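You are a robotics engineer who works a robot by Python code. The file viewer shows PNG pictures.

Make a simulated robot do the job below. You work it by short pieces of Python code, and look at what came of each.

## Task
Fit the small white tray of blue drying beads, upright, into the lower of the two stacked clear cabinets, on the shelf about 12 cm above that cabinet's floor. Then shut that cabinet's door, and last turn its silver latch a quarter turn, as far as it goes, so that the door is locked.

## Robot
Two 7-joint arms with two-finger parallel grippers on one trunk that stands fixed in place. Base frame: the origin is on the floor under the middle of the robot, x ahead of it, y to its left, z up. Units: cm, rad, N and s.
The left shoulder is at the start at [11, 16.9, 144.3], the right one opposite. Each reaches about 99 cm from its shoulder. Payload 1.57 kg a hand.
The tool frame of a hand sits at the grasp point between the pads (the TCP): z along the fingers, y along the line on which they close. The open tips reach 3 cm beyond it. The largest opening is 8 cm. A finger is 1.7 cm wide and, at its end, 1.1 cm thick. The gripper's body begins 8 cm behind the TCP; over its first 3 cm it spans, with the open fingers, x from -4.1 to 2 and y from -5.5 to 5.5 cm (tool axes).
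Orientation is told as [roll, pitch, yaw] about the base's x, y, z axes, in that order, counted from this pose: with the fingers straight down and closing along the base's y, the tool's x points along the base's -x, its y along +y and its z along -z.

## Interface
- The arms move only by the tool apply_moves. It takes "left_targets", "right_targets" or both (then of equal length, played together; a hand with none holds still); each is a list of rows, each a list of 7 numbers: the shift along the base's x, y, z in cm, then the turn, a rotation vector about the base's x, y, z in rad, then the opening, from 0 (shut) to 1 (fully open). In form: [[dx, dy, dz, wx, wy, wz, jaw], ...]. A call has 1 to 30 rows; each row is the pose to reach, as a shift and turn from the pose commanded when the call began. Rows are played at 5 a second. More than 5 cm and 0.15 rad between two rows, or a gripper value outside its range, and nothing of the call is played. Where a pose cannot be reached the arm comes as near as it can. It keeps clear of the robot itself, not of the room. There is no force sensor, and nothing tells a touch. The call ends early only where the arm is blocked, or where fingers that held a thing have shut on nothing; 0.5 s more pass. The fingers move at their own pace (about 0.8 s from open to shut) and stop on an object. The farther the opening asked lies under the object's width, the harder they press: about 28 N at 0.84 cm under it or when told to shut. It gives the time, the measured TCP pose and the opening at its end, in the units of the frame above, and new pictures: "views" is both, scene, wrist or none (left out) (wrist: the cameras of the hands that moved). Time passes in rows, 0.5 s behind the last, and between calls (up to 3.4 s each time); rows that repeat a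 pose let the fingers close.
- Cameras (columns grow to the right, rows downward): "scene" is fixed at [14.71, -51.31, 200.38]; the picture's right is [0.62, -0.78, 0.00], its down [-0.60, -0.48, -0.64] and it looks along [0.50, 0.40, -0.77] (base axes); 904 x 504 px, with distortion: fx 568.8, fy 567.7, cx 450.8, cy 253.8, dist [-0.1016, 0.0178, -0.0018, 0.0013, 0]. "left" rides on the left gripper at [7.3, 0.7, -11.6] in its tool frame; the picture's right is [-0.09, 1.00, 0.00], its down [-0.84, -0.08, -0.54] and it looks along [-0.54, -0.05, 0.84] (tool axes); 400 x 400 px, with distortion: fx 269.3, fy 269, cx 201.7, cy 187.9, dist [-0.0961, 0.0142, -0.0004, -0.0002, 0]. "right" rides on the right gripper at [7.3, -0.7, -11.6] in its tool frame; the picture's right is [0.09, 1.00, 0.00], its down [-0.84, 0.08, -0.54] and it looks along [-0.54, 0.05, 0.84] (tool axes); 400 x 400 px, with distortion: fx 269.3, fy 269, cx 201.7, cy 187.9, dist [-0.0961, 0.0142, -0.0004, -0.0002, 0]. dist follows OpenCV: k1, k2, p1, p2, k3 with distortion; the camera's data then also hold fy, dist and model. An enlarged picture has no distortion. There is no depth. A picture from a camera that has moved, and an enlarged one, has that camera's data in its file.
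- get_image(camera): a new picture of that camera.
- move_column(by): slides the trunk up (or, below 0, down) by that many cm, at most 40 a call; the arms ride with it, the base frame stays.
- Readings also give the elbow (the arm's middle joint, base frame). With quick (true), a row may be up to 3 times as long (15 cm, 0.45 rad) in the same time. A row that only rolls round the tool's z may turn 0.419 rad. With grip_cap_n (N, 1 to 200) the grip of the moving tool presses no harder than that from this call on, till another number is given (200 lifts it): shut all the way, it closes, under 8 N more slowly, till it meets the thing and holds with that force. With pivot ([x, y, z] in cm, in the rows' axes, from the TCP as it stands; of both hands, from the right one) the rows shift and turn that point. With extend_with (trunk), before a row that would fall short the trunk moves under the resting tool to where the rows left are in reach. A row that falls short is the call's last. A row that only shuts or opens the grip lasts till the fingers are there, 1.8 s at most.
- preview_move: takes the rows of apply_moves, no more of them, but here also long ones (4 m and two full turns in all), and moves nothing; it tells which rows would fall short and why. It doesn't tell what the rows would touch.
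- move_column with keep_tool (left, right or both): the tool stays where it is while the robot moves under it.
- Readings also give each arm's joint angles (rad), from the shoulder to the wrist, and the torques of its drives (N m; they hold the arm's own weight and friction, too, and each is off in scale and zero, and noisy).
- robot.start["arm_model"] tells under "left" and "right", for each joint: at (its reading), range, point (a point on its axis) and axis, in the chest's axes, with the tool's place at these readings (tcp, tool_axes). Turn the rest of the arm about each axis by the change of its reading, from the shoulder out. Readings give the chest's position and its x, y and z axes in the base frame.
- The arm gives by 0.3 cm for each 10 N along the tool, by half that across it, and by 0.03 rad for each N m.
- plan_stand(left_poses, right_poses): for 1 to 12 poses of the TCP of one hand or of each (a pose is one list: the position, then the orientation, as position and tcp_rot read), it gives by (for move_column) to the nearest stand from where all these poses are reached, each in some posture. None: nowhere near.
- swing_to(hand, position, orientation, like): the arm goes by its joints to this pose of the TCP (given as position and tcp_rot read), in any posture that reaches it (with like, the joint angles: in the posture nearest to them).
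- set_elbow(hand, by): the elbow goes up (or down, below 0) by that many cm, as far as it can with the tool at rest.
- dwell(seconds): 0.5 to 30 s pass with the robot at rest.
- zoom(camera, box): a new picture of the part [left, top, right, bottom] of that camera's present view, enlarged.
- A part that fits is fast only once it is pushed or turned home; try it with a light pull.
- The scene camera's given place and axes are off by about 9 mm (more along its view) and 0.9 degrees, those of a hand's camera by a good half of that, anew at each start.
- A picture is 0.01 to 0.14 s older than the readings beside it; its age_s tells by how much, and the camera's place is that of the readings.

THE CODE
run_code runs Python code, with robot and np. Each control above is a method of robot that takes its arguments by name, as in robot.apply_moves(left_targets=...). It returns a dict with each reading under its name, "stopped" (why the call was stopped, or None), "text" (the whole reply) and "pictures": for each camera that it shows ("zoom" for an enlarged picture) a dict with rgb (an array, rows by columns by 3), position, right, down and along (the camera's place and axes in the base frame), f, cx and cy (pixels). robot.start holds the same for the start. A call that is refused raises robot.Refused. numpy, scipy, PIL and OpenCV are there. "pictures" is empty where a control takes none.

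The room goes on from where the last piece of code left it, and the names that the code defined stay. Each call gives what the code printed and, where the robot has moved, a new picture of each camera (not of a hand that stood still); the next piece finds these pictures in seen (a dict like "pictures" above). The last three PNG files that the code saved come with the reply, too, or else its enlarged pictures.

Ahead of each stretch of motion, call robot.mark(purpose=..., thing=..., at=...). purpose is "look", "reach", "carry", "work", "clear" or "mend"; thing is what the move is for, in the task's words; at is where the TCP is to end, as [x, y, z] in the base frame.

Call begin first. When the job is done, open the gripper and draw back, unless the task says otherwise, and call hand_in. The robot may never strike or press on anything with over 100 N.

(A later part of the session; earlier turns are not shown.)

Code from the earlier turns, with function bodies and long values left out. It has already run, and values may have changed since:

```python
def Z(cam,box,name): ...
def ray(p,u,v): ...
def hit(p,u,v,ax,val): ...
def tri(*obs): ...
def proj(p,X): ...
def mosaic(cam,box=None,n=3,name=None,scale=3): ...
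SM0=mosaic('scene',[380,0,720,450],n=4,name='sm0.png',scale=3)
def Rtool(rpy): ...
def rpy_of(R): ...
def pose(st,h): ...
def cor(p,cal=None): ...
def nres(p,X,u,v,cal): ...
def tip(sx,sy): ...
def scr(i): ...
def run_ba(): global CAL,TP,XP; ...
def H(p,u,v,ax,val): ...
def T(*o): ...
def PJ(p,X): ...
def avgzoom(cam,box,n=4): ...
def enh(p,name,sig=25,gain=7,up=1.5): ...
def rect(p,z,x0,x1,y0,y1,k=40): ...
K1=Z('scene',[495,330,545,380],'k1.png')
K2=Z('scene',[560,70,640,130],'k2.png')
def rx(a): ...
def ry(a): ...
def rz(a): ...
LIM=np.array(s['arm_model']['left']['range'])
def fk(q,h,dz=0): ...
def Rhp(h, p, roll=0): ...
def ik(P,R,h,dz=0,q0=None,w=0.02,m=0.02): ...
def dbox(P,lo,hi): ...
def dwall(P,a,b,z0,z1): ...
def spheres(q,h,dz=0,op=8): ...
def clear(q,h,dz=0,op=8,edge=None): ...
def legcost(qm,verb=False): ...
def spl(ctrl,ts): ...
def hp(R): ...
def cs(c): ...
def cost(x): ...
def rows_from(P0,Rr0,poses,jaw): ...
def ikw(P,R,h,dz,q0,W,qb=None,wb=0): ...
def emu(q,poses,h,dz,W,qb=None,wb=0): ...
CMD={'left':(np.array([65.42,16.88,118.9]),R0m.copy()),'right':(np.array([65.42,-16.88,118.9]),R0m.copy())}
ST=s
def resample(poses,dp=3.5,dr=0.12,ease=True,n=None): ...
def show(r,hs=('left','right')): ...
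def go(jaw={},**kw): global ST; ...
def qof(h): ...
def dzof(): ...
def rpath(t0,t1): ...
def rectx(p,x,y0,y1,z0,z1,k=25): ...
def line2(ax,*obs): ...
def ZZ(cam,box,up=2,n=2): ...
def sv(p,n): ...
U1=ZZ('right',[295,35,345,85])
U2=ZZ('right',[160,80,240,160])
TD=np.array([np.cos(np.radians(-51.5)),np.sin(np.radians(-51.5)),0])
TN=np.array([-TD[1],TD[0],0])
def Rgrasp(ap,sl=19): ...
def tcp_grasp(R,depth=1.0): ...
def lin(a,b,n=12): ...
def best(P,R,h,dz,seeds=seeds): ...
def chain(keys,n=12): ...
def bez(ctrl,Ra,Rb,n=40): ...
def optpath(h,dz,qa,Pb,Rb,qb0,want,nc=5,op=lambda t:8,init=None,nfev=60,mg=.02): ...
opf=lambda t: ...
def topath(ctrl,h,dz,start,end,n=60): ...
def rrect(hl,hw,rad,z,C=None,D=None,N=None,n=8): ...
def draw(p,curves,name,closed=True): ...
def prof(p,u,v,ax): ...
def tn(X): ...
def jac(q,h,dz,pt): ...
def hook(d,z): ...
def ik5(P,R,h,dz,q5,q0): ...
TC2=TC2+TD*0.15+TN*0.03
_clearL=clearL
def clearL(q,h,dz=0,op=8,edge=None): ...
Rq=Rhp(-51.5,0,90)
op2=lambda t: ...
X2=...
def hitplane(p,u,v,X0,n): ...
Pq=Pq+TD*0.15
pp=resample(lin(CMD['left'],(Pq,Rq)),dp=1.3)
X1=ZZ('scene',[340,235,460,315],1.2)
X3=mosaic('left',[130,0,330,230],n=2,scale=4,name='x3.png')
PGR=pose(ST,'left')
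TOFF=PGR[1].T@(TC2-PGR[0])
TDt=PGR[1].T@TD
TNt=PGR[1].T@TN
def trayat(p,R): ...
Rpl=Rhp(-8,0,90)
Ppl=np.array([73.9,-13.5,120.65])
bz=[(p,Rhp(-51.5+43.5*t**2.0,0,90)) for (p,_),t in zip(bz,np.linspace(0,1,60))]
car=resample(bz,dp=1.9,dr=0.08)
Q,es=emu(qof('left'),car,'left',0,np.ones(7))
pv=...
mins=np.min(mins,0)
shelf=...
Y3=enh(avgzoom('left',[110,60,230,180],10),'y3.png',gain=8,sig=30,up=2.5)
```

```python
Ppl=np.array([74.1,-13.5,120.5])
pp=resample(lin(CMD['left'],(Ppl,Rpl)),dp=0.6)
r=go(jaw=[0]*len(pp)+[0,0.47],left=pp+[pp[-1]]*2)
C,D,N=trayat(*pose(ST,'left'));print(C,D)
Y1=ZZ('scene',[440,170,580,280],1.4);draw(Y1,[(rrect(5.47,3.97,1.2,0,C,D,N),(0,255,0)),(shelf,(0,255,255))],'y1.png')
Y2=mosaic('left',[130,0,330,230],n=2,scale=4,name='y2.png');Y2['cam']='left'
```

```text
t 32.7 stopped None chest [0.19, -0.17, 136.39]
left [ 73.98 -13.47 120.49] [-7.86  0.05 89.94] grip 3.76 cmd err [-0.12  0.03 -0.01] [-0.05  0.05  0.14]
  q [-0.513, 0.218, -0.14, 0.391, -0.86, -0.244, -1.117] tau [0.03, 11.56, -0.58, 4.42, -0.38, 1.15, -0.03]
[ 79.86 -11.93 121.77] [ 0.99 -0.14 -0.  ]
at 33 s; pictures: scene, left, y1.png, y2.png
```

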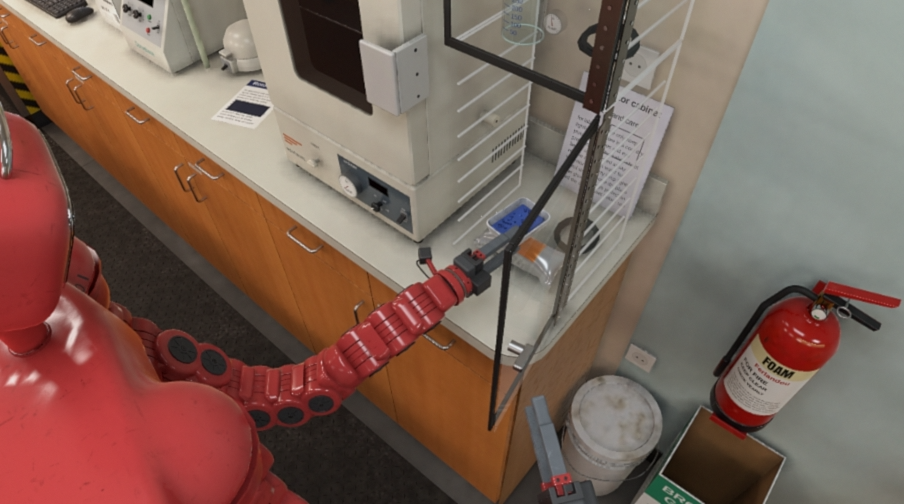

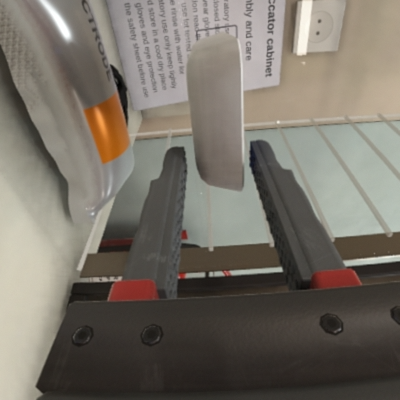

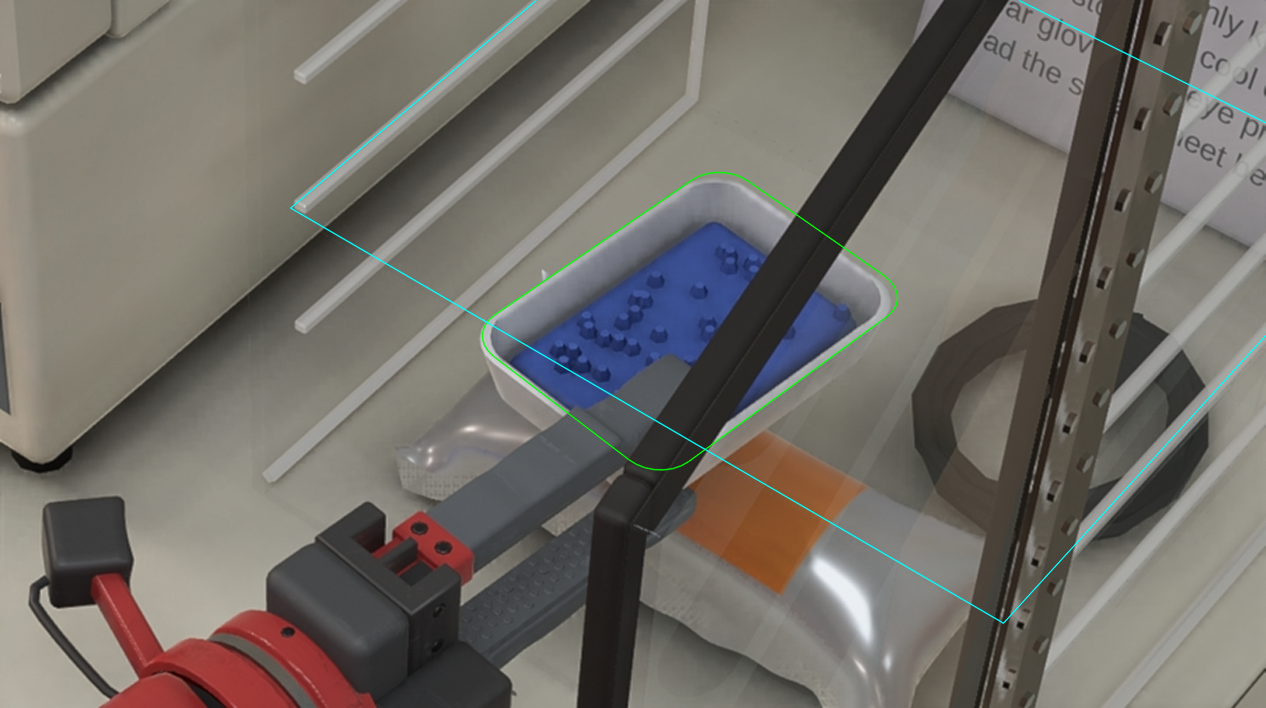

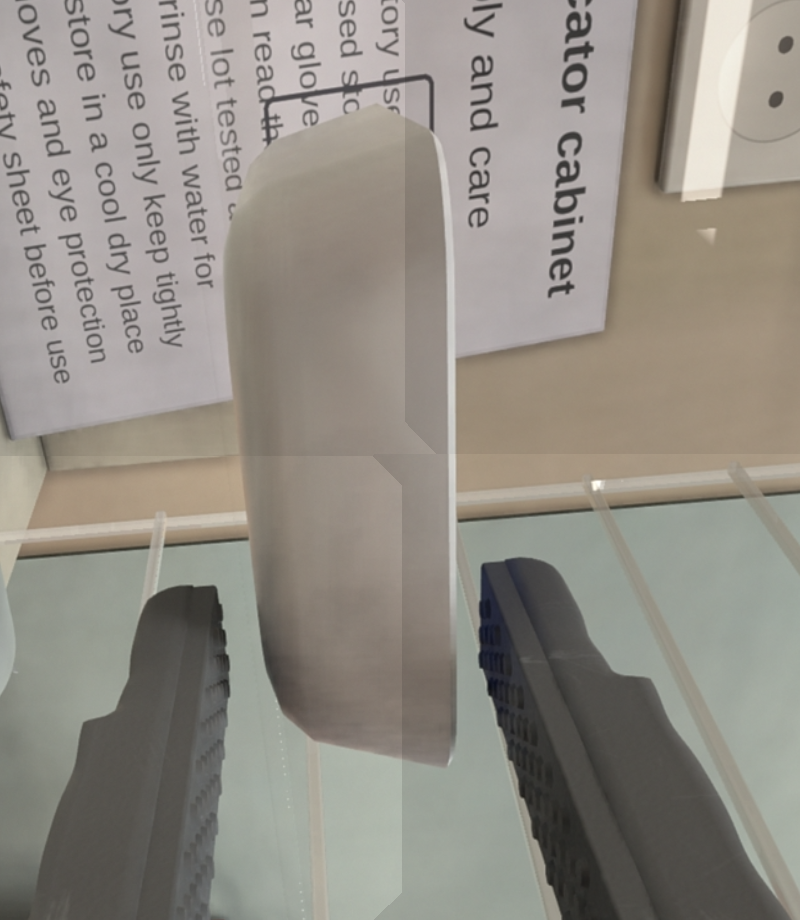

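```python
D=Rpl[:,2];N=Rpl[:,0];up=np.array([0,0,1.])
def at(d,n,z): return (Ppl+D*d+N*n+up*z,Rpl)
pp=[at(-.7,0,0),at(-2.1,.1,0),at(-3.4,.4,0),at(-4.1,1.0,.2),at(-4.3,1.7,.55),at(-4.1,2.2,.8),at(-3.6,2.35,.85)]+[at(d,2.35,.85) for d in(-3,-2.3,-1.4,-.4,.6,1.6,2.6,3.5,4.2,4.5)]
jw=[.47,.47,.47,.47,.2]+[0]*(len(pp)-5)
pv=robot.preview_move(left_targets=rows_from(*CMD['left'],pp,jw))['text'];print(pv)
robot.mark(purpose='work',thing='small white tray of blue drying beads (push it fully onto the shelf)',at=[float(v) for v in pp[-1][0]])
r=go(jaw=jw,left=pp)
C2=C+D*7.4
Y1=ZZ('scene',[450,160,590,270],1.4);draw(Y1,[(rrect(5.47,3.97,1.2,0,C2,D,N),(0,255,0)),(shelf,(0,255,255))],'y1.png');print(C2)
```

```text
every row is in reach
t 36.4 stopped None chest [0.2, -0.16, 136.44]
left [ 78.9  -11.64 121.61] [-8.09  0.22 90.17] grip 0.0 cmd err [0.02 0.16 0.26] [ 0.2   0.19 -0.09]
  q [-0.414, 0.258, -0.129, 0.344, -0.777, -0.222, -1.119] tau [0.17, 11.88, -0.82, 4.27, -0.35, 0.72, 0.02]
[ 87.19 -12.96 121.77]
at 36 s; pictures: scene, left, y1.png
```

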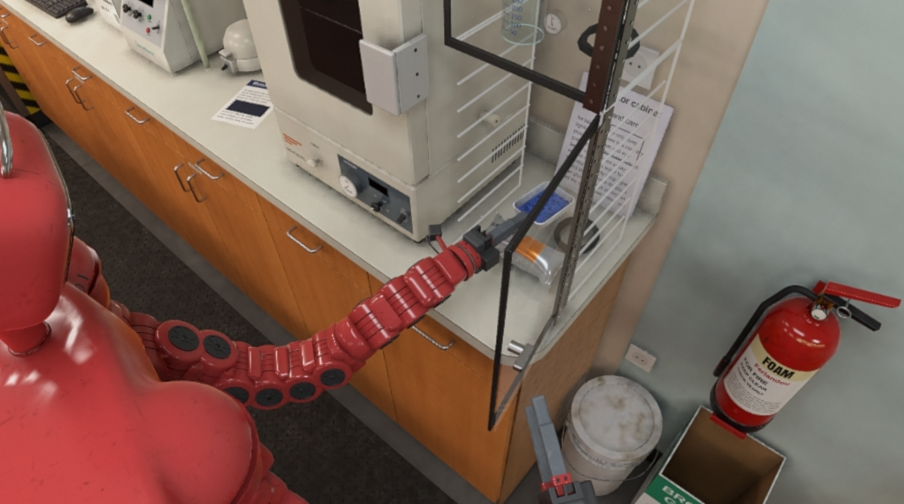

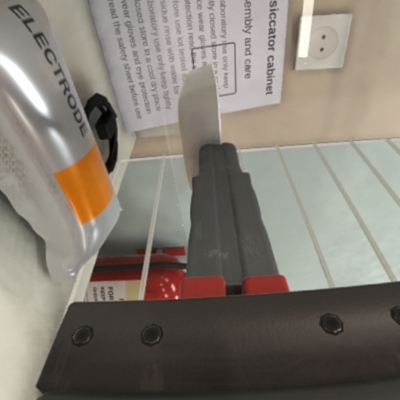

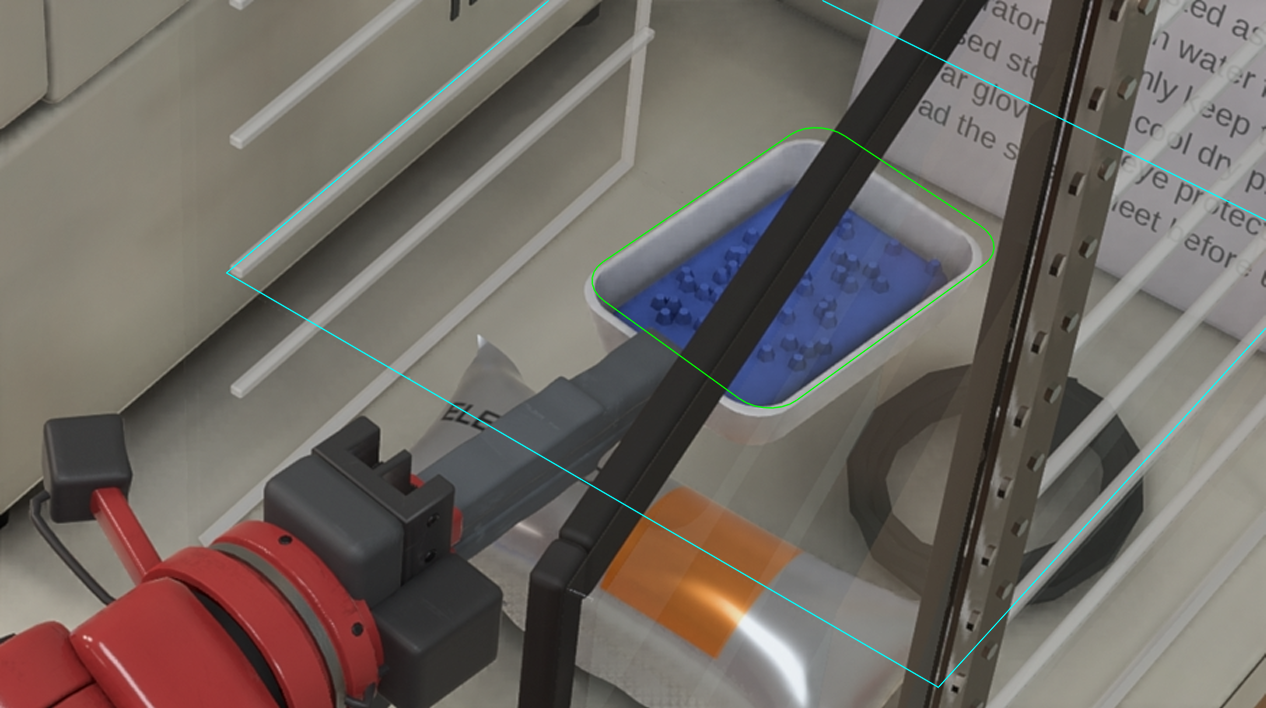

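```python
TC2=np.array([86.8,-13,121.8])
def clearL(q,h,dz=0,op=8,edge=None):
    c=_clearL(q,h,dz,op,edge);c.pop('tray');return c
back=(CMD['left'][0]-D*5,Rpl);qb,_=ikw(*back,'left',0,qof('left'),np.ones(7))
PLP=np.array([60.5,22,119.]);RLP=Rhp(-28,0,90)
qlp,e=ikw(PLP,RLP,'left',0,np.array([0.6,0.05,-0.13,0.59,0.93,-0.47,-2.23]),np.ones(7));print(qlp,e)
op3=lambda t:8*min(1,1.3*t)
C4,c=optpath('left',0,qb,PLP,RLP,qlp,{'oven':5,'handle':5,'cab':5,'counter':4,'trunk':5,'door':6},op=op3,mg=.03);print(c)
mv=resample(lin(CMD['left'],back)+topath(C4,'left',0,back,(PLP,RLP))[1:],dp=3.2,dr=0.12)
jw=np.clip((np.arange(len(mv))-3)/9,0,1)
Q,es=emu(qof('left'),mv,'left',0,np.ones(7));cc=[clearL(q,'left',0,8*j) for q,j in zip(Q,jw)]
for q,e,(p,R),c in zip(Q,es,mv,cc):print(q,round(e,2),p.round(1),hp(R).round(0),cs(c))
pv=robot.preview_move(left_targets=rows_from(*CMD['left'],mv,jw))['text'];print(pv)
if pv.startswith('every') and min(min(c['oven'],c['counter'],c['cab'],c['door']) for c in cc)>3.3:
    robot.mark(purpose='clear',thing='small white tray of blue drying beads',at=[float(v) for v in PLP])
    r=go(jaw=jw,left=mv)
    Y1=ZZ('scene',[450,160,590,270],1.2);draw(Y1,[(shelf,(0,255,255))],'y1.png')
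    RM2=mosaic('right',[0,30,400,230],n=3,name='rm2.png',scale=3.6);RM2['cam']='right'
```

```text
[ 0.69  0.06 -0.17  0.58  1.02 -0.52 -2.27] 2.5180839344202102e-05
4.6323059886204705
[-0.43  0.25 -0.14  0.36 -0.78 -0.23 -1.15] 0.0 [ 77.4 -11.6 121.4] [-8.  0. 90.] door 11.7 counter 8.2 oven 6.5 handle 21.0 cab 7.8 shelf 0.2 trunk 12.1
[-0.47  0.22 -0.14  0.41 -0.76 -0.25 -1.23] 0.0 [ 74.4 -11.2 121.4] [-8.  0. 90.] door 12.3 counter 8.2 oven 8.1 handle 21.3 cab 10.5 shelf 0.5 trunk 9.8
[-0.46  0.18 -0.11  0.46 -0.52 -0.28 -1.39] 0.0 [ 72.5  -9.  121.1] [-11.   1.  89.] door 14.3 counter 8.1 oven 7.4 handle 20.8 cab 9.9 shelf 1.9 trunk 8.8
[-0.42  0.15 -0.07  0.51 -0.27 -0.31 -1.49] 0.0 [ 70.8  -6.5 120.8] [-15.   1.  88.] door 16.8 counter 7.9 oven 7.0 handle 19.7 cab 8.0 shelf 3.5 trunk 8.3
[-0.34  0.12 -0.03  0.54 -0.04 -0.33 -1.57] 0.0 [ 69.1  -4.  120.6] [-19.   1.  87.] door 19.4 counter 7.9 oven 6.7 handle 19.2 cab 6.7 shelf 5.2 trunk 7.8
[-0.23  0.1  -0.01  0.57  0.2  -0.34 -1.63] 0.0 [ 67.3  -1.6 120.3] [-23.   1.  86.] door 21.9 counter 8.1 oven 7.3 handle 19.3 cab 6.5 shelf 7.1 trunk 7.2
[-0.1   0.08 -0.    0.59  0.44 -0.36 -1.72] 0.0 [ 65.5   0.8 120. ] [-28.   1.  85.] door 24.4 counter 8.4 oven 5.9 handle 20.0 cab 7.3 shelf 9.0 trunk 6.5
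[ 0.04  0.06 -0.01  0.6   0.66 -0.38 -1.81] 0.0 [ 63.7   3.3 119.7] [-32.   1.  84.] door 27.0 counter 8.9 oven 5.1 handle 20.9 cab 8.8 shelf 11.0 trunk 5.8
[ 0.18  0.05 -0.03  0.61  0.83 -0.42 -1.9 ] 0.0 [ 62.1   5.8 119.5] [-35.   1.  84.] door 29.7 counter 9.1 oven 5.2 handle 20.7 cab 10.8 shelf 12.9 trunk 5.3
[ 0.31  0.05 -0.06  0.61  0.94 -0.45 -1.97] 0.0 [ 60.8   8.6 119.3] [-36.   1.  84.] door 32.5 counter 8.5 oven 4.8 handle 20.7 cab 12.8 shelf 14.8 trunk 5.0
[ 0.41  0.04 -0.07  0.61  1.01 -0.47 -2.02] 0.0 [ 60.   11.5 119.2] [-35.   1.  84.] door 35.6 counter 7.9 oven 5.2 handle 20.5 cab 14.8 shelf 16.7 trunk 5.0
[ 0.5   0.04 -0.08  0.61  1.05 -0.48 -2.06] 0.0 [ 59.7  14.5 119.2] [-33.   1.  86.] door 38.7 counter 7.4 oven 5.5 handle 20.2 cab 16.8 shelf 18.5 trunk 5.3
[ 0.58  0.05 -0.08  0.6   1.09 -0.48 -2.1 ] 0.0 [ 59.8  17.5 119.1] [-31.   1.  87.] door 41.8 counter 6.9 oven 5.3 handle 20.1 cab 18.8 shelf 20.3 trunk 5.9
[ 0.64  0.06 -0.07  0.59  1.12 -0.48 -2.16] 0.0 [ 60.2  20.5 119. ] [-29.   1.  89.] door 44.8 counter 6.9 oven 4.7 handle 20.7 cab 20.8 shelf 22.2 trunk 6.6
[ 0.67  0.06 -0.07  0.58  1.14 -0.47 -2.2 ] 0.0 [ 60.5  22.  119. ] [-28.  -0.  90.] door 46.3 counter 6.9 oven 4.3 handle 21.1 cab 21.8 shelf 23.1 trunk 7.1
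every row is in reach
t 40.4 stopped None chest [0.29, -0.09, 136.33]
left [ 60.42  22.05 118.77] [-28.26   0.22  89.83] grip 7.99 cmd err [-0.08  0.05 -0.23] [-0.05  0.27 -0.26]
  q [0.688, 0.058, -0.101, 0.579, 1.114, -0.489, -2.231] tau [-0.58, 6.66, -1.5, 4.14, 1.04, 1.05, -0.05]
at 40 s; pictures: scene, left, y1.png, rm2.png
```

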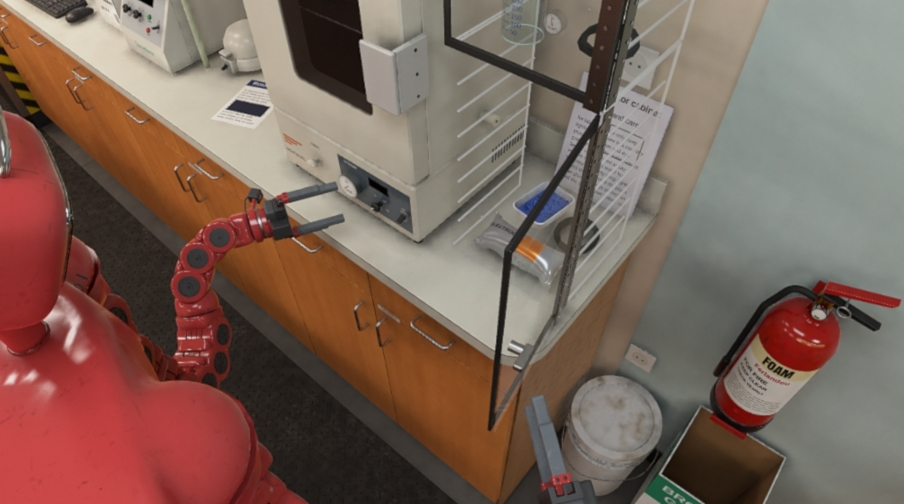

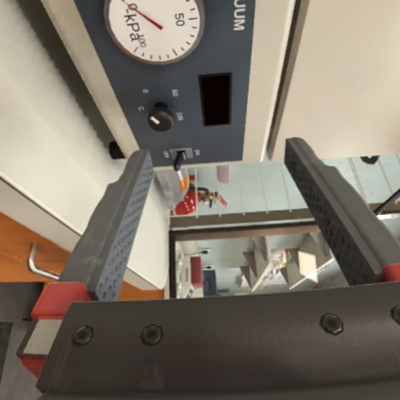

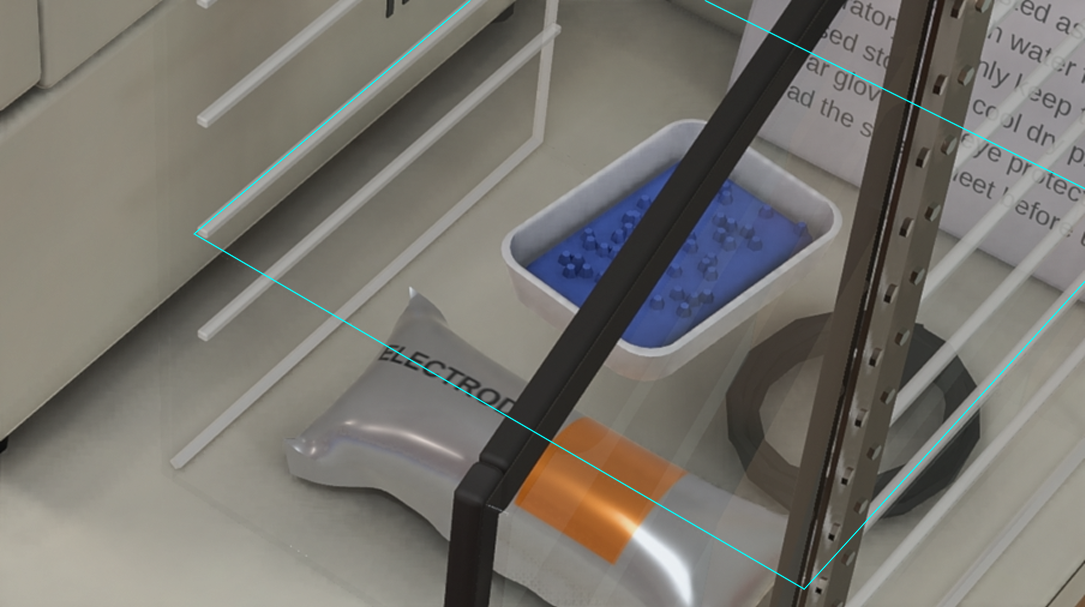

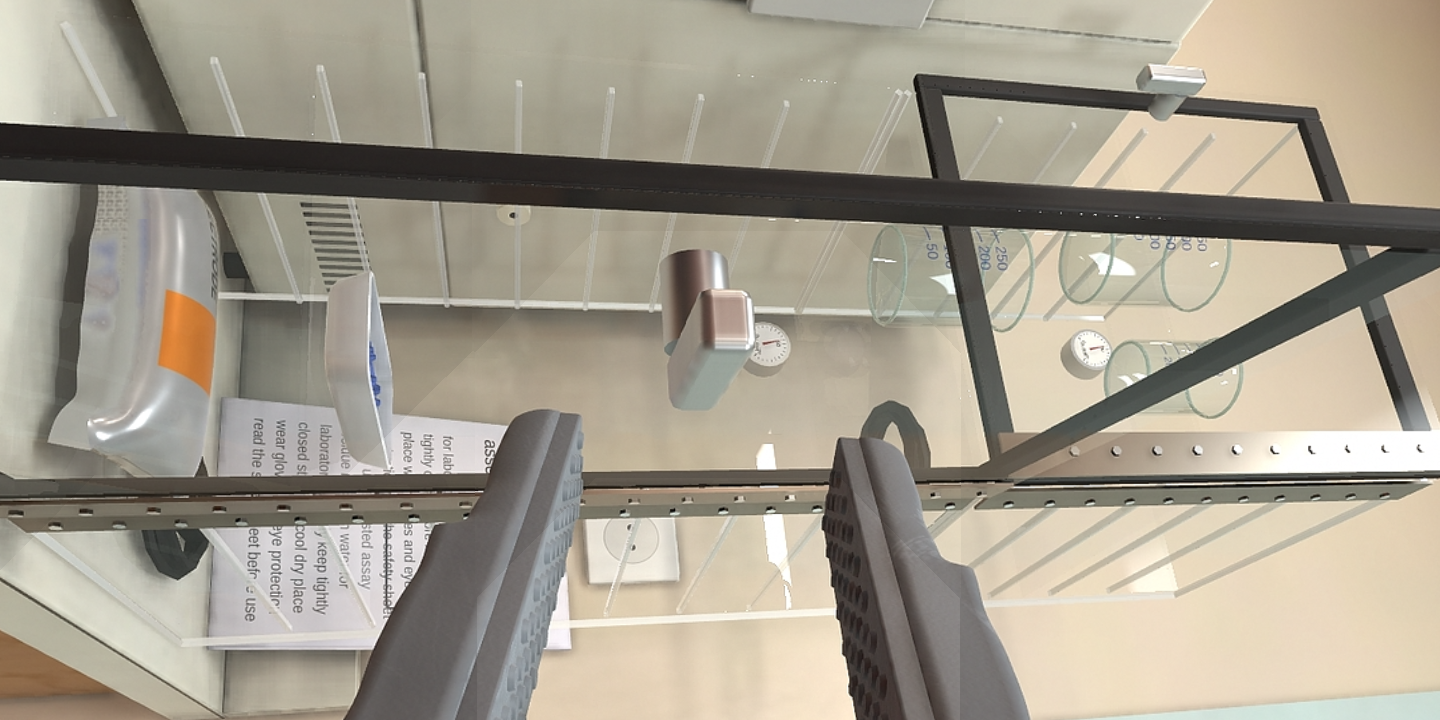

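```python
print('upper gasket BL',T((SM0,194,124),(RM2,916,75)))
print('upper leaf',T((K2,302,320),(RM2,998,433)))
for x in(74.5,75,75.5): print(x,'upper stem base',H(U1,345,500,0,x),'bar front',H(U1,420,345,0,x-3.1),'leaf other corner',H(K2,440,377,0,x))
print('lower bar far end',T((K1,590,175),(U2,378,630)),'near top outer',T((K1,468,388),(U2,488,465)),'near top inner',T((K1,390,347),(U2,480,320)))
U5=ZZ('right',[160,80,240,160]);print('stem base now',T((K1,352,150),(RM2,695,262)),T((K1,424,397),(RM2,727,319)))
print('door gasket free edge',line2(2,(K1,253,0),(K1,204,500),(RM2,300,168),(RM2,1100,212),(X2,650,826),(X2,1000,805)))
print('door gasket hinge side',line2(2,(K2,428,385),(X2,600,330),(X2,1000,293),(RM2,700,475)))
print('door bottom gasket',T((SM0,332,1298),(X2,472,846)))
print('tray rim corners',T((Y1,650,356),(RM2,388,466)),T((Y1,503,250),(RM2,371,272)))
H1=ZZ('right',[262,150,302,190]);sv(H1,'h1.png')
```

```text
upper gasket BL (array([ 75.57,   2.33, 154.81]), [0.06, 0.06])
upper leaf (array([ 74.67, -22.87, 154.82]), [0.06, 0.06])
74.5 upper stem base [ 74.5   -0.06 170.55] bar front [ 71.4   -0.02 169.71] leaf other corner [ 74.5  -25.61 155.02]
75 upper stem base [ 75.     0.45 171.04] bar front [ 71.9    0.53 170.24] leaf other corner [ 75.   -25.4  154.65]
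75.5 upper stem base [ 75.5    0.97 171.54] bar front [ 72.4    1.09 170.76] leaf other corner [ 75.5  -25.18 154.27]
lower bar far end (array([ 51.84, -33.44, 133.35]), [0.02, 0.02]) near top outer (array([ 48.12, -34.06, 133.39]), [0.03, 0.03]) near top inner (array([ 47.95, -32.92, 133.42]), [0.02, 0.02])
stem base now (array([ 50.23, -30.63, 133.08]), [0.04, 0.04]) (array([ 47.85, -33.62, 133.01]), [0.0, 0.0])
door gasket free edge (array([ 48.65, -29.86]), array([-0.02, -0.  ,  0.04, -0.02, -0.01,  0.02]))
door gasket hinge side (array([ 75.01, -25.08]), array([ 0.12,  0.04, -0.04, -0.12]))
door bottom gasket (array([ 48.23, -30.14, 106.85]), [0.09, 0.09])
tray rim corners (array([ 81.06, -18.76, 122.96]), [2.57, 2.57]) (array([ 82.11,  -8.88, 121.81]), [0.01, 0.01])
at 40 s; pictures: h1.png
```

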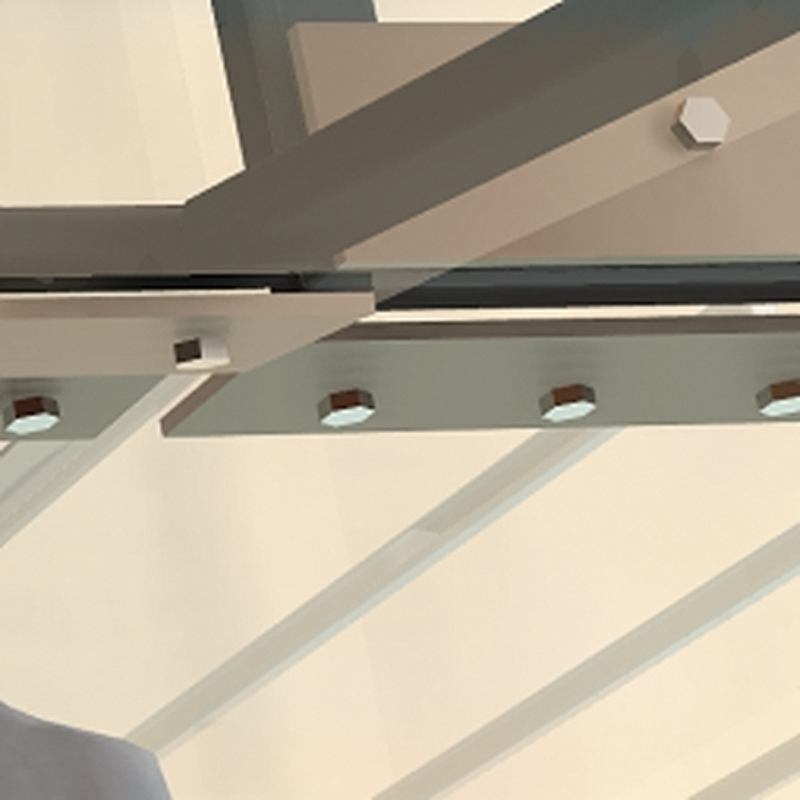

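```python
HG=np.array([75.47,-25.41,0]);ZL=132.95
def doorpt(th,along,out,z=ZL): return HG+rz(np.radians(th))@np.array([-0.62-out,along,0])+[0,0,z]
def pushpose(th,hd,out=0,along=25.5,pitch=0):
    R=Rhp(hd,pitch,90);tip_=doorpt(th,along,out+0.77*abs(np.sin(np.radians(hd-th))));return (tip_-R[:,2]*3,R)
qr=qof('right');print(qr,dzof())
for th in(100,90,80,70,60,50,40,30,20,10,0):
    row=[]
    for hd in(0,10,20,30,40,50,60):
        q,e=ik(*pushpose(th,hd),'right',0,np.array([.6,.2,.1,.55,1.4,-.5,1.4]),m=.02);row.append(f'{e:4.1f}')
    print(th,pushpose(th,30)[0],row)
```

```text
[ 1.27  0.26  0.    0.37  2.14 -0.63  0.83] -0.07999999999998408
100 [ 47.99 -32.66 132.95] [' 9.0', ' 5.1', ' 1.1', ' 0.0', ' 0.0', ' 0.0', ' 0.0']
90 [ 47.37 -28.2  132.95] ['12.0', ' 8.2', ' 4.2', ' 0.3', ' 0.0', ' 0.0', ' 0.0']
80 [ 47.55 -23.67 132.95] ['14.7', '11.0', ' 7.1', ' 3.1', ' 0.0', ' 0.0', ' 0.0']
70 [ 48.53 -19.24 132.95] ['16.4', '13.2', ' 9.4', ' 5.4', ' 1.5', ' 0.0', ' 0.0']
60 [ 50.29 -15.03 132.95] ['16.7', '14.4', '10.7', ' 6.9', ' 2.9', ' 0.0', ' 0.0']
50 [ 52.77 -11.2  132.95] ['11.5', '14.1', '10.8', ' 7.1', ' 3.3', ' 0.0', ' 0.0']
40 [ 55.9   -7.86 132.95] [' 8.0', '12.1', ' 9.4', ' 6.0', ' 2.3', ' 0.0', ' 0.0']
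30 [ 59.58  -5.14 132.95] [' 4.3', ' 6.9', ' 6.6', ' 3.7', ' 0.4', ' 0.0', ' 0.0']
20 [ 63.44  -3.21 132.95] [' 0.4', ' 2.7', ' 2.8', ' 0.6', ' 0.0', ' 0.0', ' 0.0']
10 [ 67.57  -1.95 132.95] [' 0.0', ' 0.0', ' 0.0', ' 0.0', ' 0.0', ' 0.0', ' 0.0']
0 [ 71.87  -1.41 132.95] [' 0.0', ' 0.0', ' 0.0', ' 0.0', ' 0.0', ' 0.0', ' 0.0']
at 40 s; pictures: none, as the robot has not moved
```

```python
from scipy.interpolate import PchipInterpolator
hdf=PchipInterpolator([0,5,10,20,30,40,60,100.3],[0,13,24,39,48,53,55,54])
ths=np.linspace(100.3,0.8,100)
arc=[pushpose(t,float(hdf(t-0.8*(100.3-t)/99.5))) for t in ths]
appr=lin(CMD['right'],pushpose(100.3,54,out=0.5))
a1=resample(appr,dp=2.2,dr=.08)
a2=resample([appr[-1]]+arc,dp=2.3,dr=.085)
print(len(a1),len(a2))
Rl=Rhp(0,0,90);Pl=doorpt(0,25.76,2.05)-Rl[:,2]*3
turn=[(Pl,Rhp(0,0,a)) for a in(90,45,0)]
def thof(p,R): v=p+R[:,2]*3-HG;return np.degrees(np.arctan2(v[1],v[0]))%360-90-np.degrees(0.9/25.5)
for W,qb,wb in[(np.ones(7),None,0),(1/np.ptp(LIM,axis=1),LIM.mean(1),.5)]:
    Q,es=emu(qr,a1+a2+turn,'right',0,W,qb,wb)
    for q,e,(p,R) in zip(Q,es,a1+a2+turn):
        th=min(100.3,max(0,thof(p,R)));C_,r_=spheres(q,'right',0,4);k=np.r_[0:22,30:34]
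        dd=(dwall(C_[k],HG[:2],doorpt(th,28,0)[:2],106,155)-r_[k]).min();c=clearL(q,'right',0,4)
        print(q,round(e,2),p.round(1),hp(R).round(0),'door %.1f oven %.1f handle %.1f trunk %.1f'%(dd,c['oven'],c['handle'],c['trunk']))
    print()
allp=(a1+a2)[-1::-2][::-1]+turn
print(robot.preview_move(right_targets=rows_from(*CMD['right'],allp,.5))['text'])
```

```text
8. 90.] door 13.6 oven 46.8 handle 46.5 trunk 23.9
[ 1.17  0.28  0.02  0.4   2.07 -0.62  0.93] 0.0 [ 47.2 -36.3 132.3] [53. -4. 90.] door 12.0 oven 45.1 handle 44.5 trunk 24.2
[ 1.12  0.29  0.03  0.4   2.04 -0.61  0.97] 0.0 [ 48.3 -34.8 132.7] [54. -1. 90.] door 10.4 oven 43.3 handle 42.5 trunk 24.6
[ 1.1   0.29  0.03  0.41  2.03 -0.61  0.99] 0.0 [ 48.9 -34.  133. ] [54.  0. 90.] door 9.6 oven 42.5 handle 41.5 trunk 24.8
[ 1.1   0.28  0.03  0.42  2.03 -0.61  1.02] 0.0 [ 48.7 -32.9 133. ] [54.  0. 90.] door 9.0 oven 41.6 handle 40.6 trunk 24.3
[ 1.08  0.27  0.03  0.45  2.03 -0.59  1.08] 0.0 [ 48.4 -30.7 133. ] [54.  0. 90.] door 9.2 oven 39.8 handle 38.7 trunk 23.5
[ 1.05  0.26  0.03  0.48  2.02 -0.58  1.13] 0.0 [ 48.2 -28.4 133. ] [55.  0. 90.] door 9.4 oven 37.9 handle 36.9 trunk 22.6
[ 1.01  0.24  0.04  0.5   2.01 -0.56  1.18] 0.0 [ 48.3 -26.1 133. ] [55. -0. 90.] door 9.7 oven 36.0 handle 34.9 trunk 21.6
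[ 0.97  0.23  0.05  0.52  2.   -0.55  1.22] 0.0 [ 48.5 -23.8 133. ] [55. -0. 90.] door 9.9 oven 34.0 handle 32.9 trunk 20.4
[ 0.92  0.23  0.07  0.54  1.97 -0.53  1.26] 0.0 [ 49.  -21.6 133. ] [55. -0. 90.] door 10.1 oven 31.9 handle 30.8 trunk 19.5
[ 0.86  0.22  0.08  0.56  1.95 -0.51  1.29] 0.0 [ 49.7 -19.4 133. ] [55.  0. 90.] door 10.3 oven 29.8 handle 28.7 trunk 19.1
[ 0.8   0.22  0.11  0.57  1.91 -0.49  1.32] 0.0 [ 50.5 -17.3 133. ] [55. -0. 90.] door 10.5 oven 27.6 handle 26.6 trunk 19.1
[ 0.73  0.21  0.13  0.58  1.88 -0.47  1.35] 0.0 [ 51.6 -15.3 133. ] [55.  0. 90.] door 10.6 oven 25.4 handle 24.5 trunk 19.2
[ 0.65  0.21  0.16  0.58  1.84 -0.45  1.37] 0.0 [ 52.8 -13.3 133. ] [55.  0. 90.] door 10.5 oven 23.2 handle 22.4 trunk 19.0
[ 0.57  0.21  0.19  0.59  1.79 -0.43  1.39] 0.0 [ 54.1 -11.5 133. ] [54.  0. 90.] door 10.4 oven 20.9 handle 20.2 trunk 18.9
[ 0.49  0.22  0.22  0.58  1.74 -0.42  1.41] 0.0 [ 55.6  -9.8 133. ] [53.  0. 90.] door 10.2 oven 18.6 handle 18.2 trunk 18.8
[ 0.4   0.22  0.25  0.58  1.69 -0.39  1.44] 0.0 [ 57.3  -8.2 133. ] [52.  0. 90.] door 10.0 oven 16.3 handle 16.1 trunk 18.8
[ 0.32  0.22  0.31  0.58  1.61 -0.37  1.51] 0.0 [ 59.   -6.7 133. ] [49.  0. 90.] door 9.8 oven 14.0 handle 14.2 trunk 18.8
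[ 0.22  0.22  0.36  0.59  1.51 -0.34  1.61] 0.0 [ 60.8  -5.4 133. ] [46.  0. 90.] door 9.6 oven 11.8 handle 12.5 trunk 18.7
[ 0.13  0.22  0.41  0.59  1.35 -0.32  1.76] 0.0 [ 62.6  -4.2 133. ] [41.  0. 90.] door 9.6 oven 9.8 handle 11.1 trunk 18.5
[ 0.05  0.22  0.44  0.6   1.17 -0.33  1.9 ] 0.0 [ 64.2  -3.3 133. ] [36.  0. 90.] door 9.7 oven 8.3 handle 10.2 trunk 18.3
[-0.03  0.22  0.45  0.6   0.99 -0.34  2.02] 0.0 [ 65.5  -2.6 133. ] [31.  0. 90.] door 9.8 oven 7.2 handle 9.8 trunk 18.0
[-0.11  0.21  0.45  0.6   0.83 -0.37  2.11] 0.0 [ 66.6  -2.  133. ] [27.  0. 90.] door 9.9 oven 6.4 handle 9.5 trunk 17.7
[-0.2   0.21  0.47  0.6   0.68 -0.39  2.18] 0.0 [ 67.7  -1.5 133. ] [22. -0. 90.] door 10.1 oven 5.9 handle 9.3 trunk 17.4
[-0.29  0.21  0.49  0.59  0.55 -0.41  2.24] 0.0 [ 68.6  -1.1 133. ] [17.  0. 90.] door 10.2 oven 5.7 handle 9.2 trunk 17.1
[-0.4   0.21  0.51  0.58  0.43 -0.43  2.29] 0.0 [ 69.4  -0.7 133. ] [12.  0. 90.] door 10.4 oven 5.5 handle 9.0 trunk 16.8
[-0.52  0.21  0.54  0.56  0.32 -0.45  2.34] 0.0 [ 70.3  -0.4 133. ] [ 7.  0. 90.] door 10.5 oven 5.3 handle 8.9 trunk 16.6
[-0.64  0.21  0.57  0.53  0.21 -0.47  2.37] 0.0 [ 71.1  -0.1 133. ] [ 2.  0. 90.] door 10.5 oven 5.2 handle 8.9 trunk 16.5
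[-0.71  0.21  0.58  0.52  0.16 -0.47  2.38] 0.0 [ 71.5   0.1 133. ] [ 0.  0. 90.] door 10.6 oven 5.1 handle 8.7 trunk 16.4
[-0.67  0.21  0.57  0.55  0.16 -0.5   2.4 ] 0.0 [ 69.8   0.4 133. ] [ 0.  0. 90.] door 10.6 oven 4.8 handle 8.7 trunk 16.2
[-0.7   0.21  0.63  0.54  0.23 -0.49  1.68] 0.0 [ 69.8   0.4 133. ] [ 0.  0. 45.] door 10.4 oven 2.9 handle 8.5 trunk 15.9
[-0.7   0.21  0.63  0.54  0.23 -0.49  0.9 ] 0.0 [ 69.8   0.4 133. ] [0. 0. 0.] door 10.4 oven 2.2 handle 9.8 trunk 15.9

[ 1.24  0.26  0.01  0.37  2.13 -0.62  0.85] 0.0 [ 44.8 -39.3 131.4] [ 52. -11.  90.] door 15.2 oven 48.5 handle 48.6 trunk 23.6
[ 1.2   0.27  0.02  0.38  2.1  -0.62  0.89] 0.0 [ 46.  -37.8 131.9] [53. -8. 90.] door 13.6 oven 46.8 handle 46.5 trunk 23.9
[ 1.16  0.28  0.02  0.4   2.07 -0.62  0.93] 0.0 [ 47.2 -36.3 132.3] [53. -4. 90.] door 12.0 oven 45.1 handle 44.5 trunk 24.2
[ 1.12  0.29  0.03  0.4   2.04 -0.61  0.97] 0.0 [ 48.3 -34.8 132.7] [54. -1. 90.] door 10.4 oven 43.3 handle 42.5 trunk 24.6
[ 1.1   0.29  0.03  0.41  2.03 -0.61  0.99] 0.0 [ 48.9 -34.  133. ] [54.  0. 90.] door 9.6 oven 42.5 handle 41.5 trunk 24.8
[ 1.09  0.28  0.04  0.42  2.04 -0.61  1.02] 0.0 [ 48.7 -32.9 133. ] [54.  0. 90.] door 9.0 oven 41.6 handle 40.6 trunk 24.4
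[ 1.07  0.27  0.04  0.45  2.05 -0.59  1.07] 0.0 [ 48.4 -30.7 133. ] [54.  0. 90.] door 9.2 oven 39.8 handle 38.7 trunk 23.5
[ 1.04  0.26  0.05  0.48  2.04 -0.58  1.13] 0.0 [ 48.2 -28.4 133. ] [55.  0. 90.] door 9.4 oven 37.9 handle 36.9 trunk 22.7
[ 1.01  0.24  0.05  0.5   2.03 -0.56  1.17] 0.0 [ 48.3 -26.1 133. ] [55. -0. 90.] door 9.7 oven 36.0 handle 34.9 trunk 21.6
[ 0.97  0.23  0.06  0.52  2.01 -0.54  1.22] 0.0 [ 48.5 -23.8 133. ] [55. -0. 90.] door 9.9 oven 34.0 handle 32.9 trunk 20.4
[ 0.92  0.23  0.07  0.54  1.98 -0.53  1.26] 0.0 [ 49.  -21.6 133. ] [55. -0. 90.] door 10.1 oven 31.9 handle 30.8 trunk 19.5
[ 0.87  0.22  0.07  0.56  1.93 -0.52  1.3 ] 0.0 [ 49.7 -19.4 133. ] [55.  0. 90.] door 10.3 oven 29.8 handle 28.7 trunk 19.1
[ 0.81  0.22  0.08  0.57  1.88 -0.5   1.33] 0.0 [ 50.5 -17.3 133. ] [55. -0. 90.] door 10.5 oven 27.6 handle 26.6 trunk 19.1
[ 0.74  0.21  0.08  0.58  1.82 -0.49  1.36] 0.0 [ 51.6 -15.3 133. ] [55.  0. 90.] door 10.6 oven 25.4 handle 24.5 trunk 18.9
[ 0.67  0.21  0.09  0.58  1.75 -0.49  1.38] 0.0 [ 52.8 -13.3 133. ] [55.  0. 90.] door 10.5 oven 23.2 handle 22.4 trunk 18.5
[ 0.6   0.21  0.09  0.59  1.68 -0.48  1.4 ] 0.0 [ 54.1 -11.5 133. ] [54.  0. 90.] door 10.4 oven 20.9 handle 20.2 trunk 18.2
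[ 0.52  0.21  0.1   0.59  1.6  -0.47  1.41] 0.0 [ 55.6  -9.8 133. ] [53.  0. 90.] door 10.2 oven 18.6 handle 18.2 trunk 18.0
[ 0.45  0.21  0.1   0.59  1.5  -0.47  1.43] 0.0 [ 57.3  -8.2 133. ] [52.  0. 90.] door 10.0 oven 16.3 handle 16.1 trunk 17.8
[ 0.37  0.21  0.1   0.59  1.38 -0.46  1.46] 0.0 [ 59.   -6.7 133. ] [49.  0. 90.] door 9.8 oven 14.0 handle 14.2 trunk 17.4
[ 0.29  0.21  0.1   0.59  1.23 -0.46  1.51] 0.0 [ 60.8  -5.4 133. ] [46.  0. 90.] door 9.6 oven 11.8 handle 12.5 trunk 17.1
[ 0.2   0.21  0.1   0.6   1.05 -0.46  1.56] 0.0 [ 62.6  -4.2 133. ] [41.  0. 90.] door 9.6 oven 9.8 handle 11.1 trunk 16.7
[ 0.11  0.2   0.1   0.61  0.86 -0.46  1.6 ] 0.0 [ 64.2  -3.3 133. ] [36.  0. 90.] door 9.7 oven 8.3 handle 10.2 trunk 16.3
[ 0.02  0.2   0.09  0.61  0.68 -0.47  1.63] 0.0 [ 65.5  -2.6 133. ] [31.  0. 90.] door 9.8 oven 7.2 handle 9.8 trunk 16.0
[-0.07  0.2   0.08  0.61  0.49 -0.48  1.64] 0.0 [ 66.6  -2.  133. ] [27.  0. 90.] door 9.9 oven 6.4 handle 9.5 trunk 15.8
[-0.16  0.2   0.06  0.61  0.29 -0.48  1.63] 0.0 [ 67.7  -1.5 133. ] [22. -0. 90.] door 10.1 oven 5.9 handle 9.3 trunk 15.6
[-0.25  0.2   0.04  0.6   0.09 -0.48  1.62] 0.0 [ 68.6  -1.1 133. ] [17.  0. 90.] door 10.2 oven 5.7 handle 9.2 trunk 15.1
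[-0.33  0.21  0.02  0.59 -0.1  -0.47  1.61] 0.0 [ 69.4  -0.7 133. ] [12.  0. 90.] door 10.4 oven 5.5 handle 9.0 trunk 14.6
[-0.4   0.22 -0.01  0.57 -0.29 -0.45  1.62] 0.0 [ 70.3  -0.4 133. ] [ 7.  0. 90.] door 10.5 oven 5.3 handle 8.9 trunk 14.1
[-0.45  0.23 -0.03  0.54 -0.46 -0.44  1.65] 0.0 [ 71.1  -0.1 133. ] [ 2.  0. 90.] door 10.5 oven 5.2 handle 8.9 trunk 13.7
[-0.47  0.24 -0.05  0.53 -0.56 -0.43  1.67] 0.0 [ 71.5   0.1 133. ] [ 0.  0. 90.] door 10.6 oven 5.1 handle 8.7 trunk 13.4
[-0.5   0.23 -0.07  0.55 -0.61 -0.43  1.63] 0.0 [ 69.8   0.4 133. ] [ 0.  0. 90.] door 10.6 oven 4.8 handle 8.7 trunk 12.1
[-0.51  0.23 -0.05  0.55 -0.59 -0.44  0.86] 0.0 [ 69.8   0.4 133. ] [ 0.  0. 45.] door 10.4 oven 2.9 handle 8.5 trunk 12.3
[-0.51  0.23 -0.03  0.55 -0.57 -0.44  0.09] 0.0 [ 69.8   0.4 133. ] [0. 0. 0.] door 10.4 oven 2.1 handle 9.8 trunk 12.5

every row is in reach
at 40 s; pictures: scene
```

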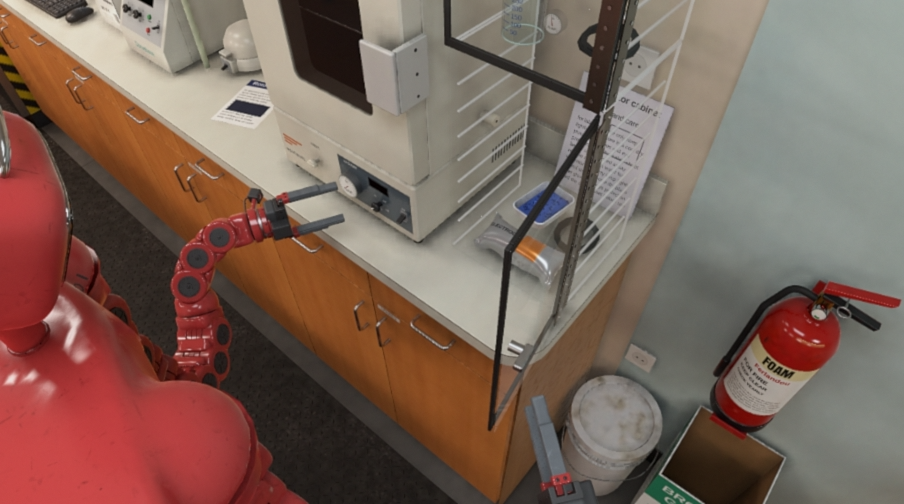

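```python
robot.mark(purpose='reach',thing="lower cabinet's door",at=[float(v) for v in a1[-1][0]])
r=go(jaw=0.5,right=a1)
D1=ZZ('right',[100,60,300,260]);sv(D1,'d1.png')
D2=ZZ('scene',[470,310,570,410],1);sv(D2,'d2.png')
```

```text
t 41.7 stopped None chest [0.33, -0.07, 136.33]
right [ 48.91 -34.02 132.96] [53.85 -0.01 90.  ] grip 3.99 cmd err [-0.01  0.03  0.01] [ 0.01 -0.01 -0.15]
  q [1.114, 0.288, 0.024, 0.412, 2.021, -0.614, 0.991] tau [0.19, 14.64, -0.4, -0.34, 0.89, 0.56, 0.09]
at 42 s; pictures: scene, right, d1.png, d2.png
```

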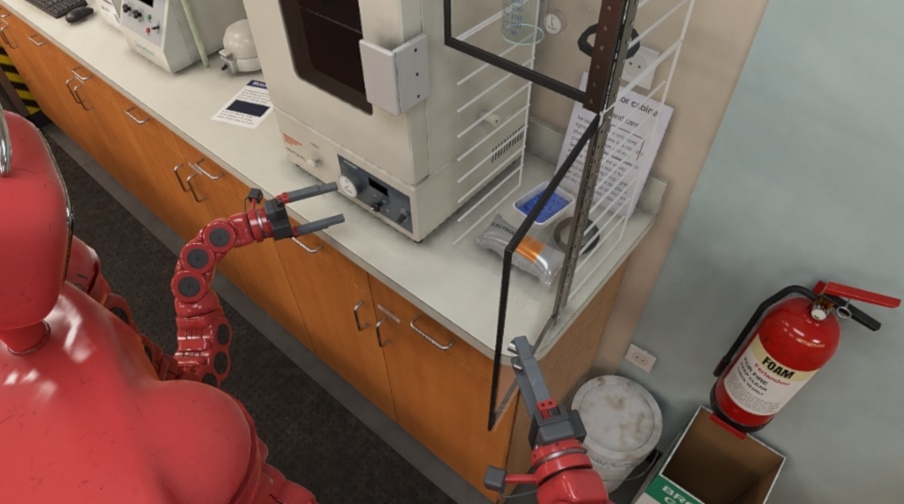

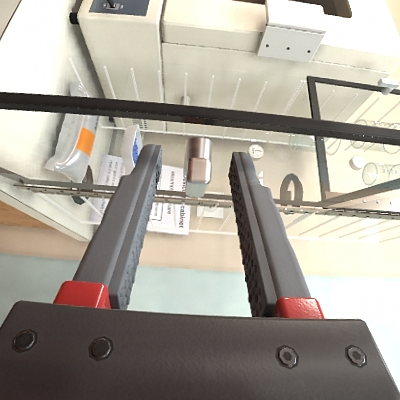

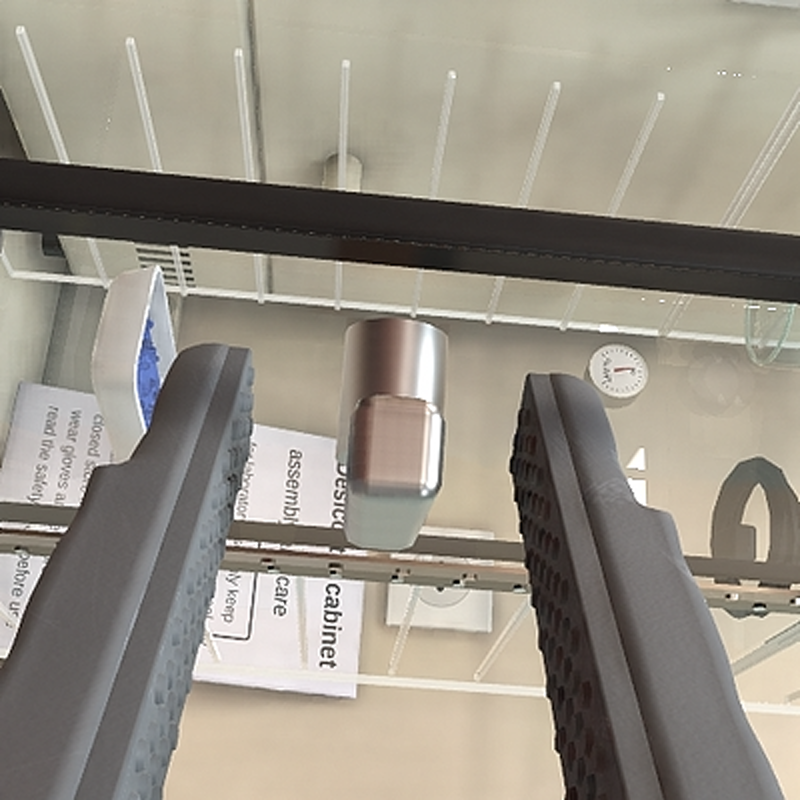

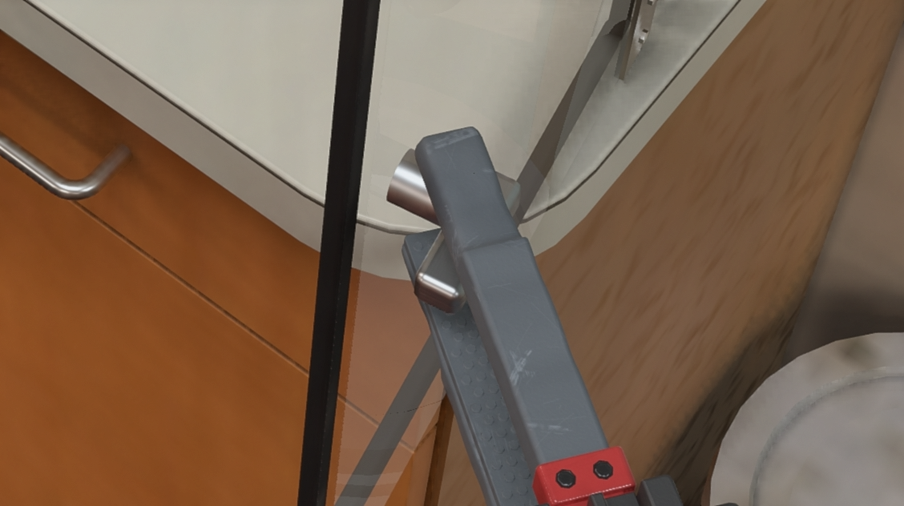

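```python
robot.mark(purpose='work',thing="lower cabinet's door (push it shut)",at=[float(v) for v in a2[-1][0]])
r=go(jaw=0.5,right=a2)
D1=ZZ('right',[100,40,300,240]);sv(D1,'d1.png')
D2=ZZ('scene',[410,0,630,330],1.5);sv(D2,'d2.png')
D3=ZZ('scene',[425,15,505,75],1);sv(D3,'d3.png')
```

```text
t 47.3 stopped None chest [0.34, 0.05, 136.29]
right [ 71.37   0.27 133.  ] [ 0.16 -0.3  90.  ] grip 3.99 cmd err [-0.11  0.19  0.05] [ 0.   -0.3   0.16]
  q [-0.674, 0.215, 0.501, 0.529, 0.056, -0.476, 2.306] tau [0.11, 13.84, 2.53, 0.6, -0.99, 0.58, 0.07]
at 47 s; pictures: scene, right, d1.png, d2.png, d3.png
```

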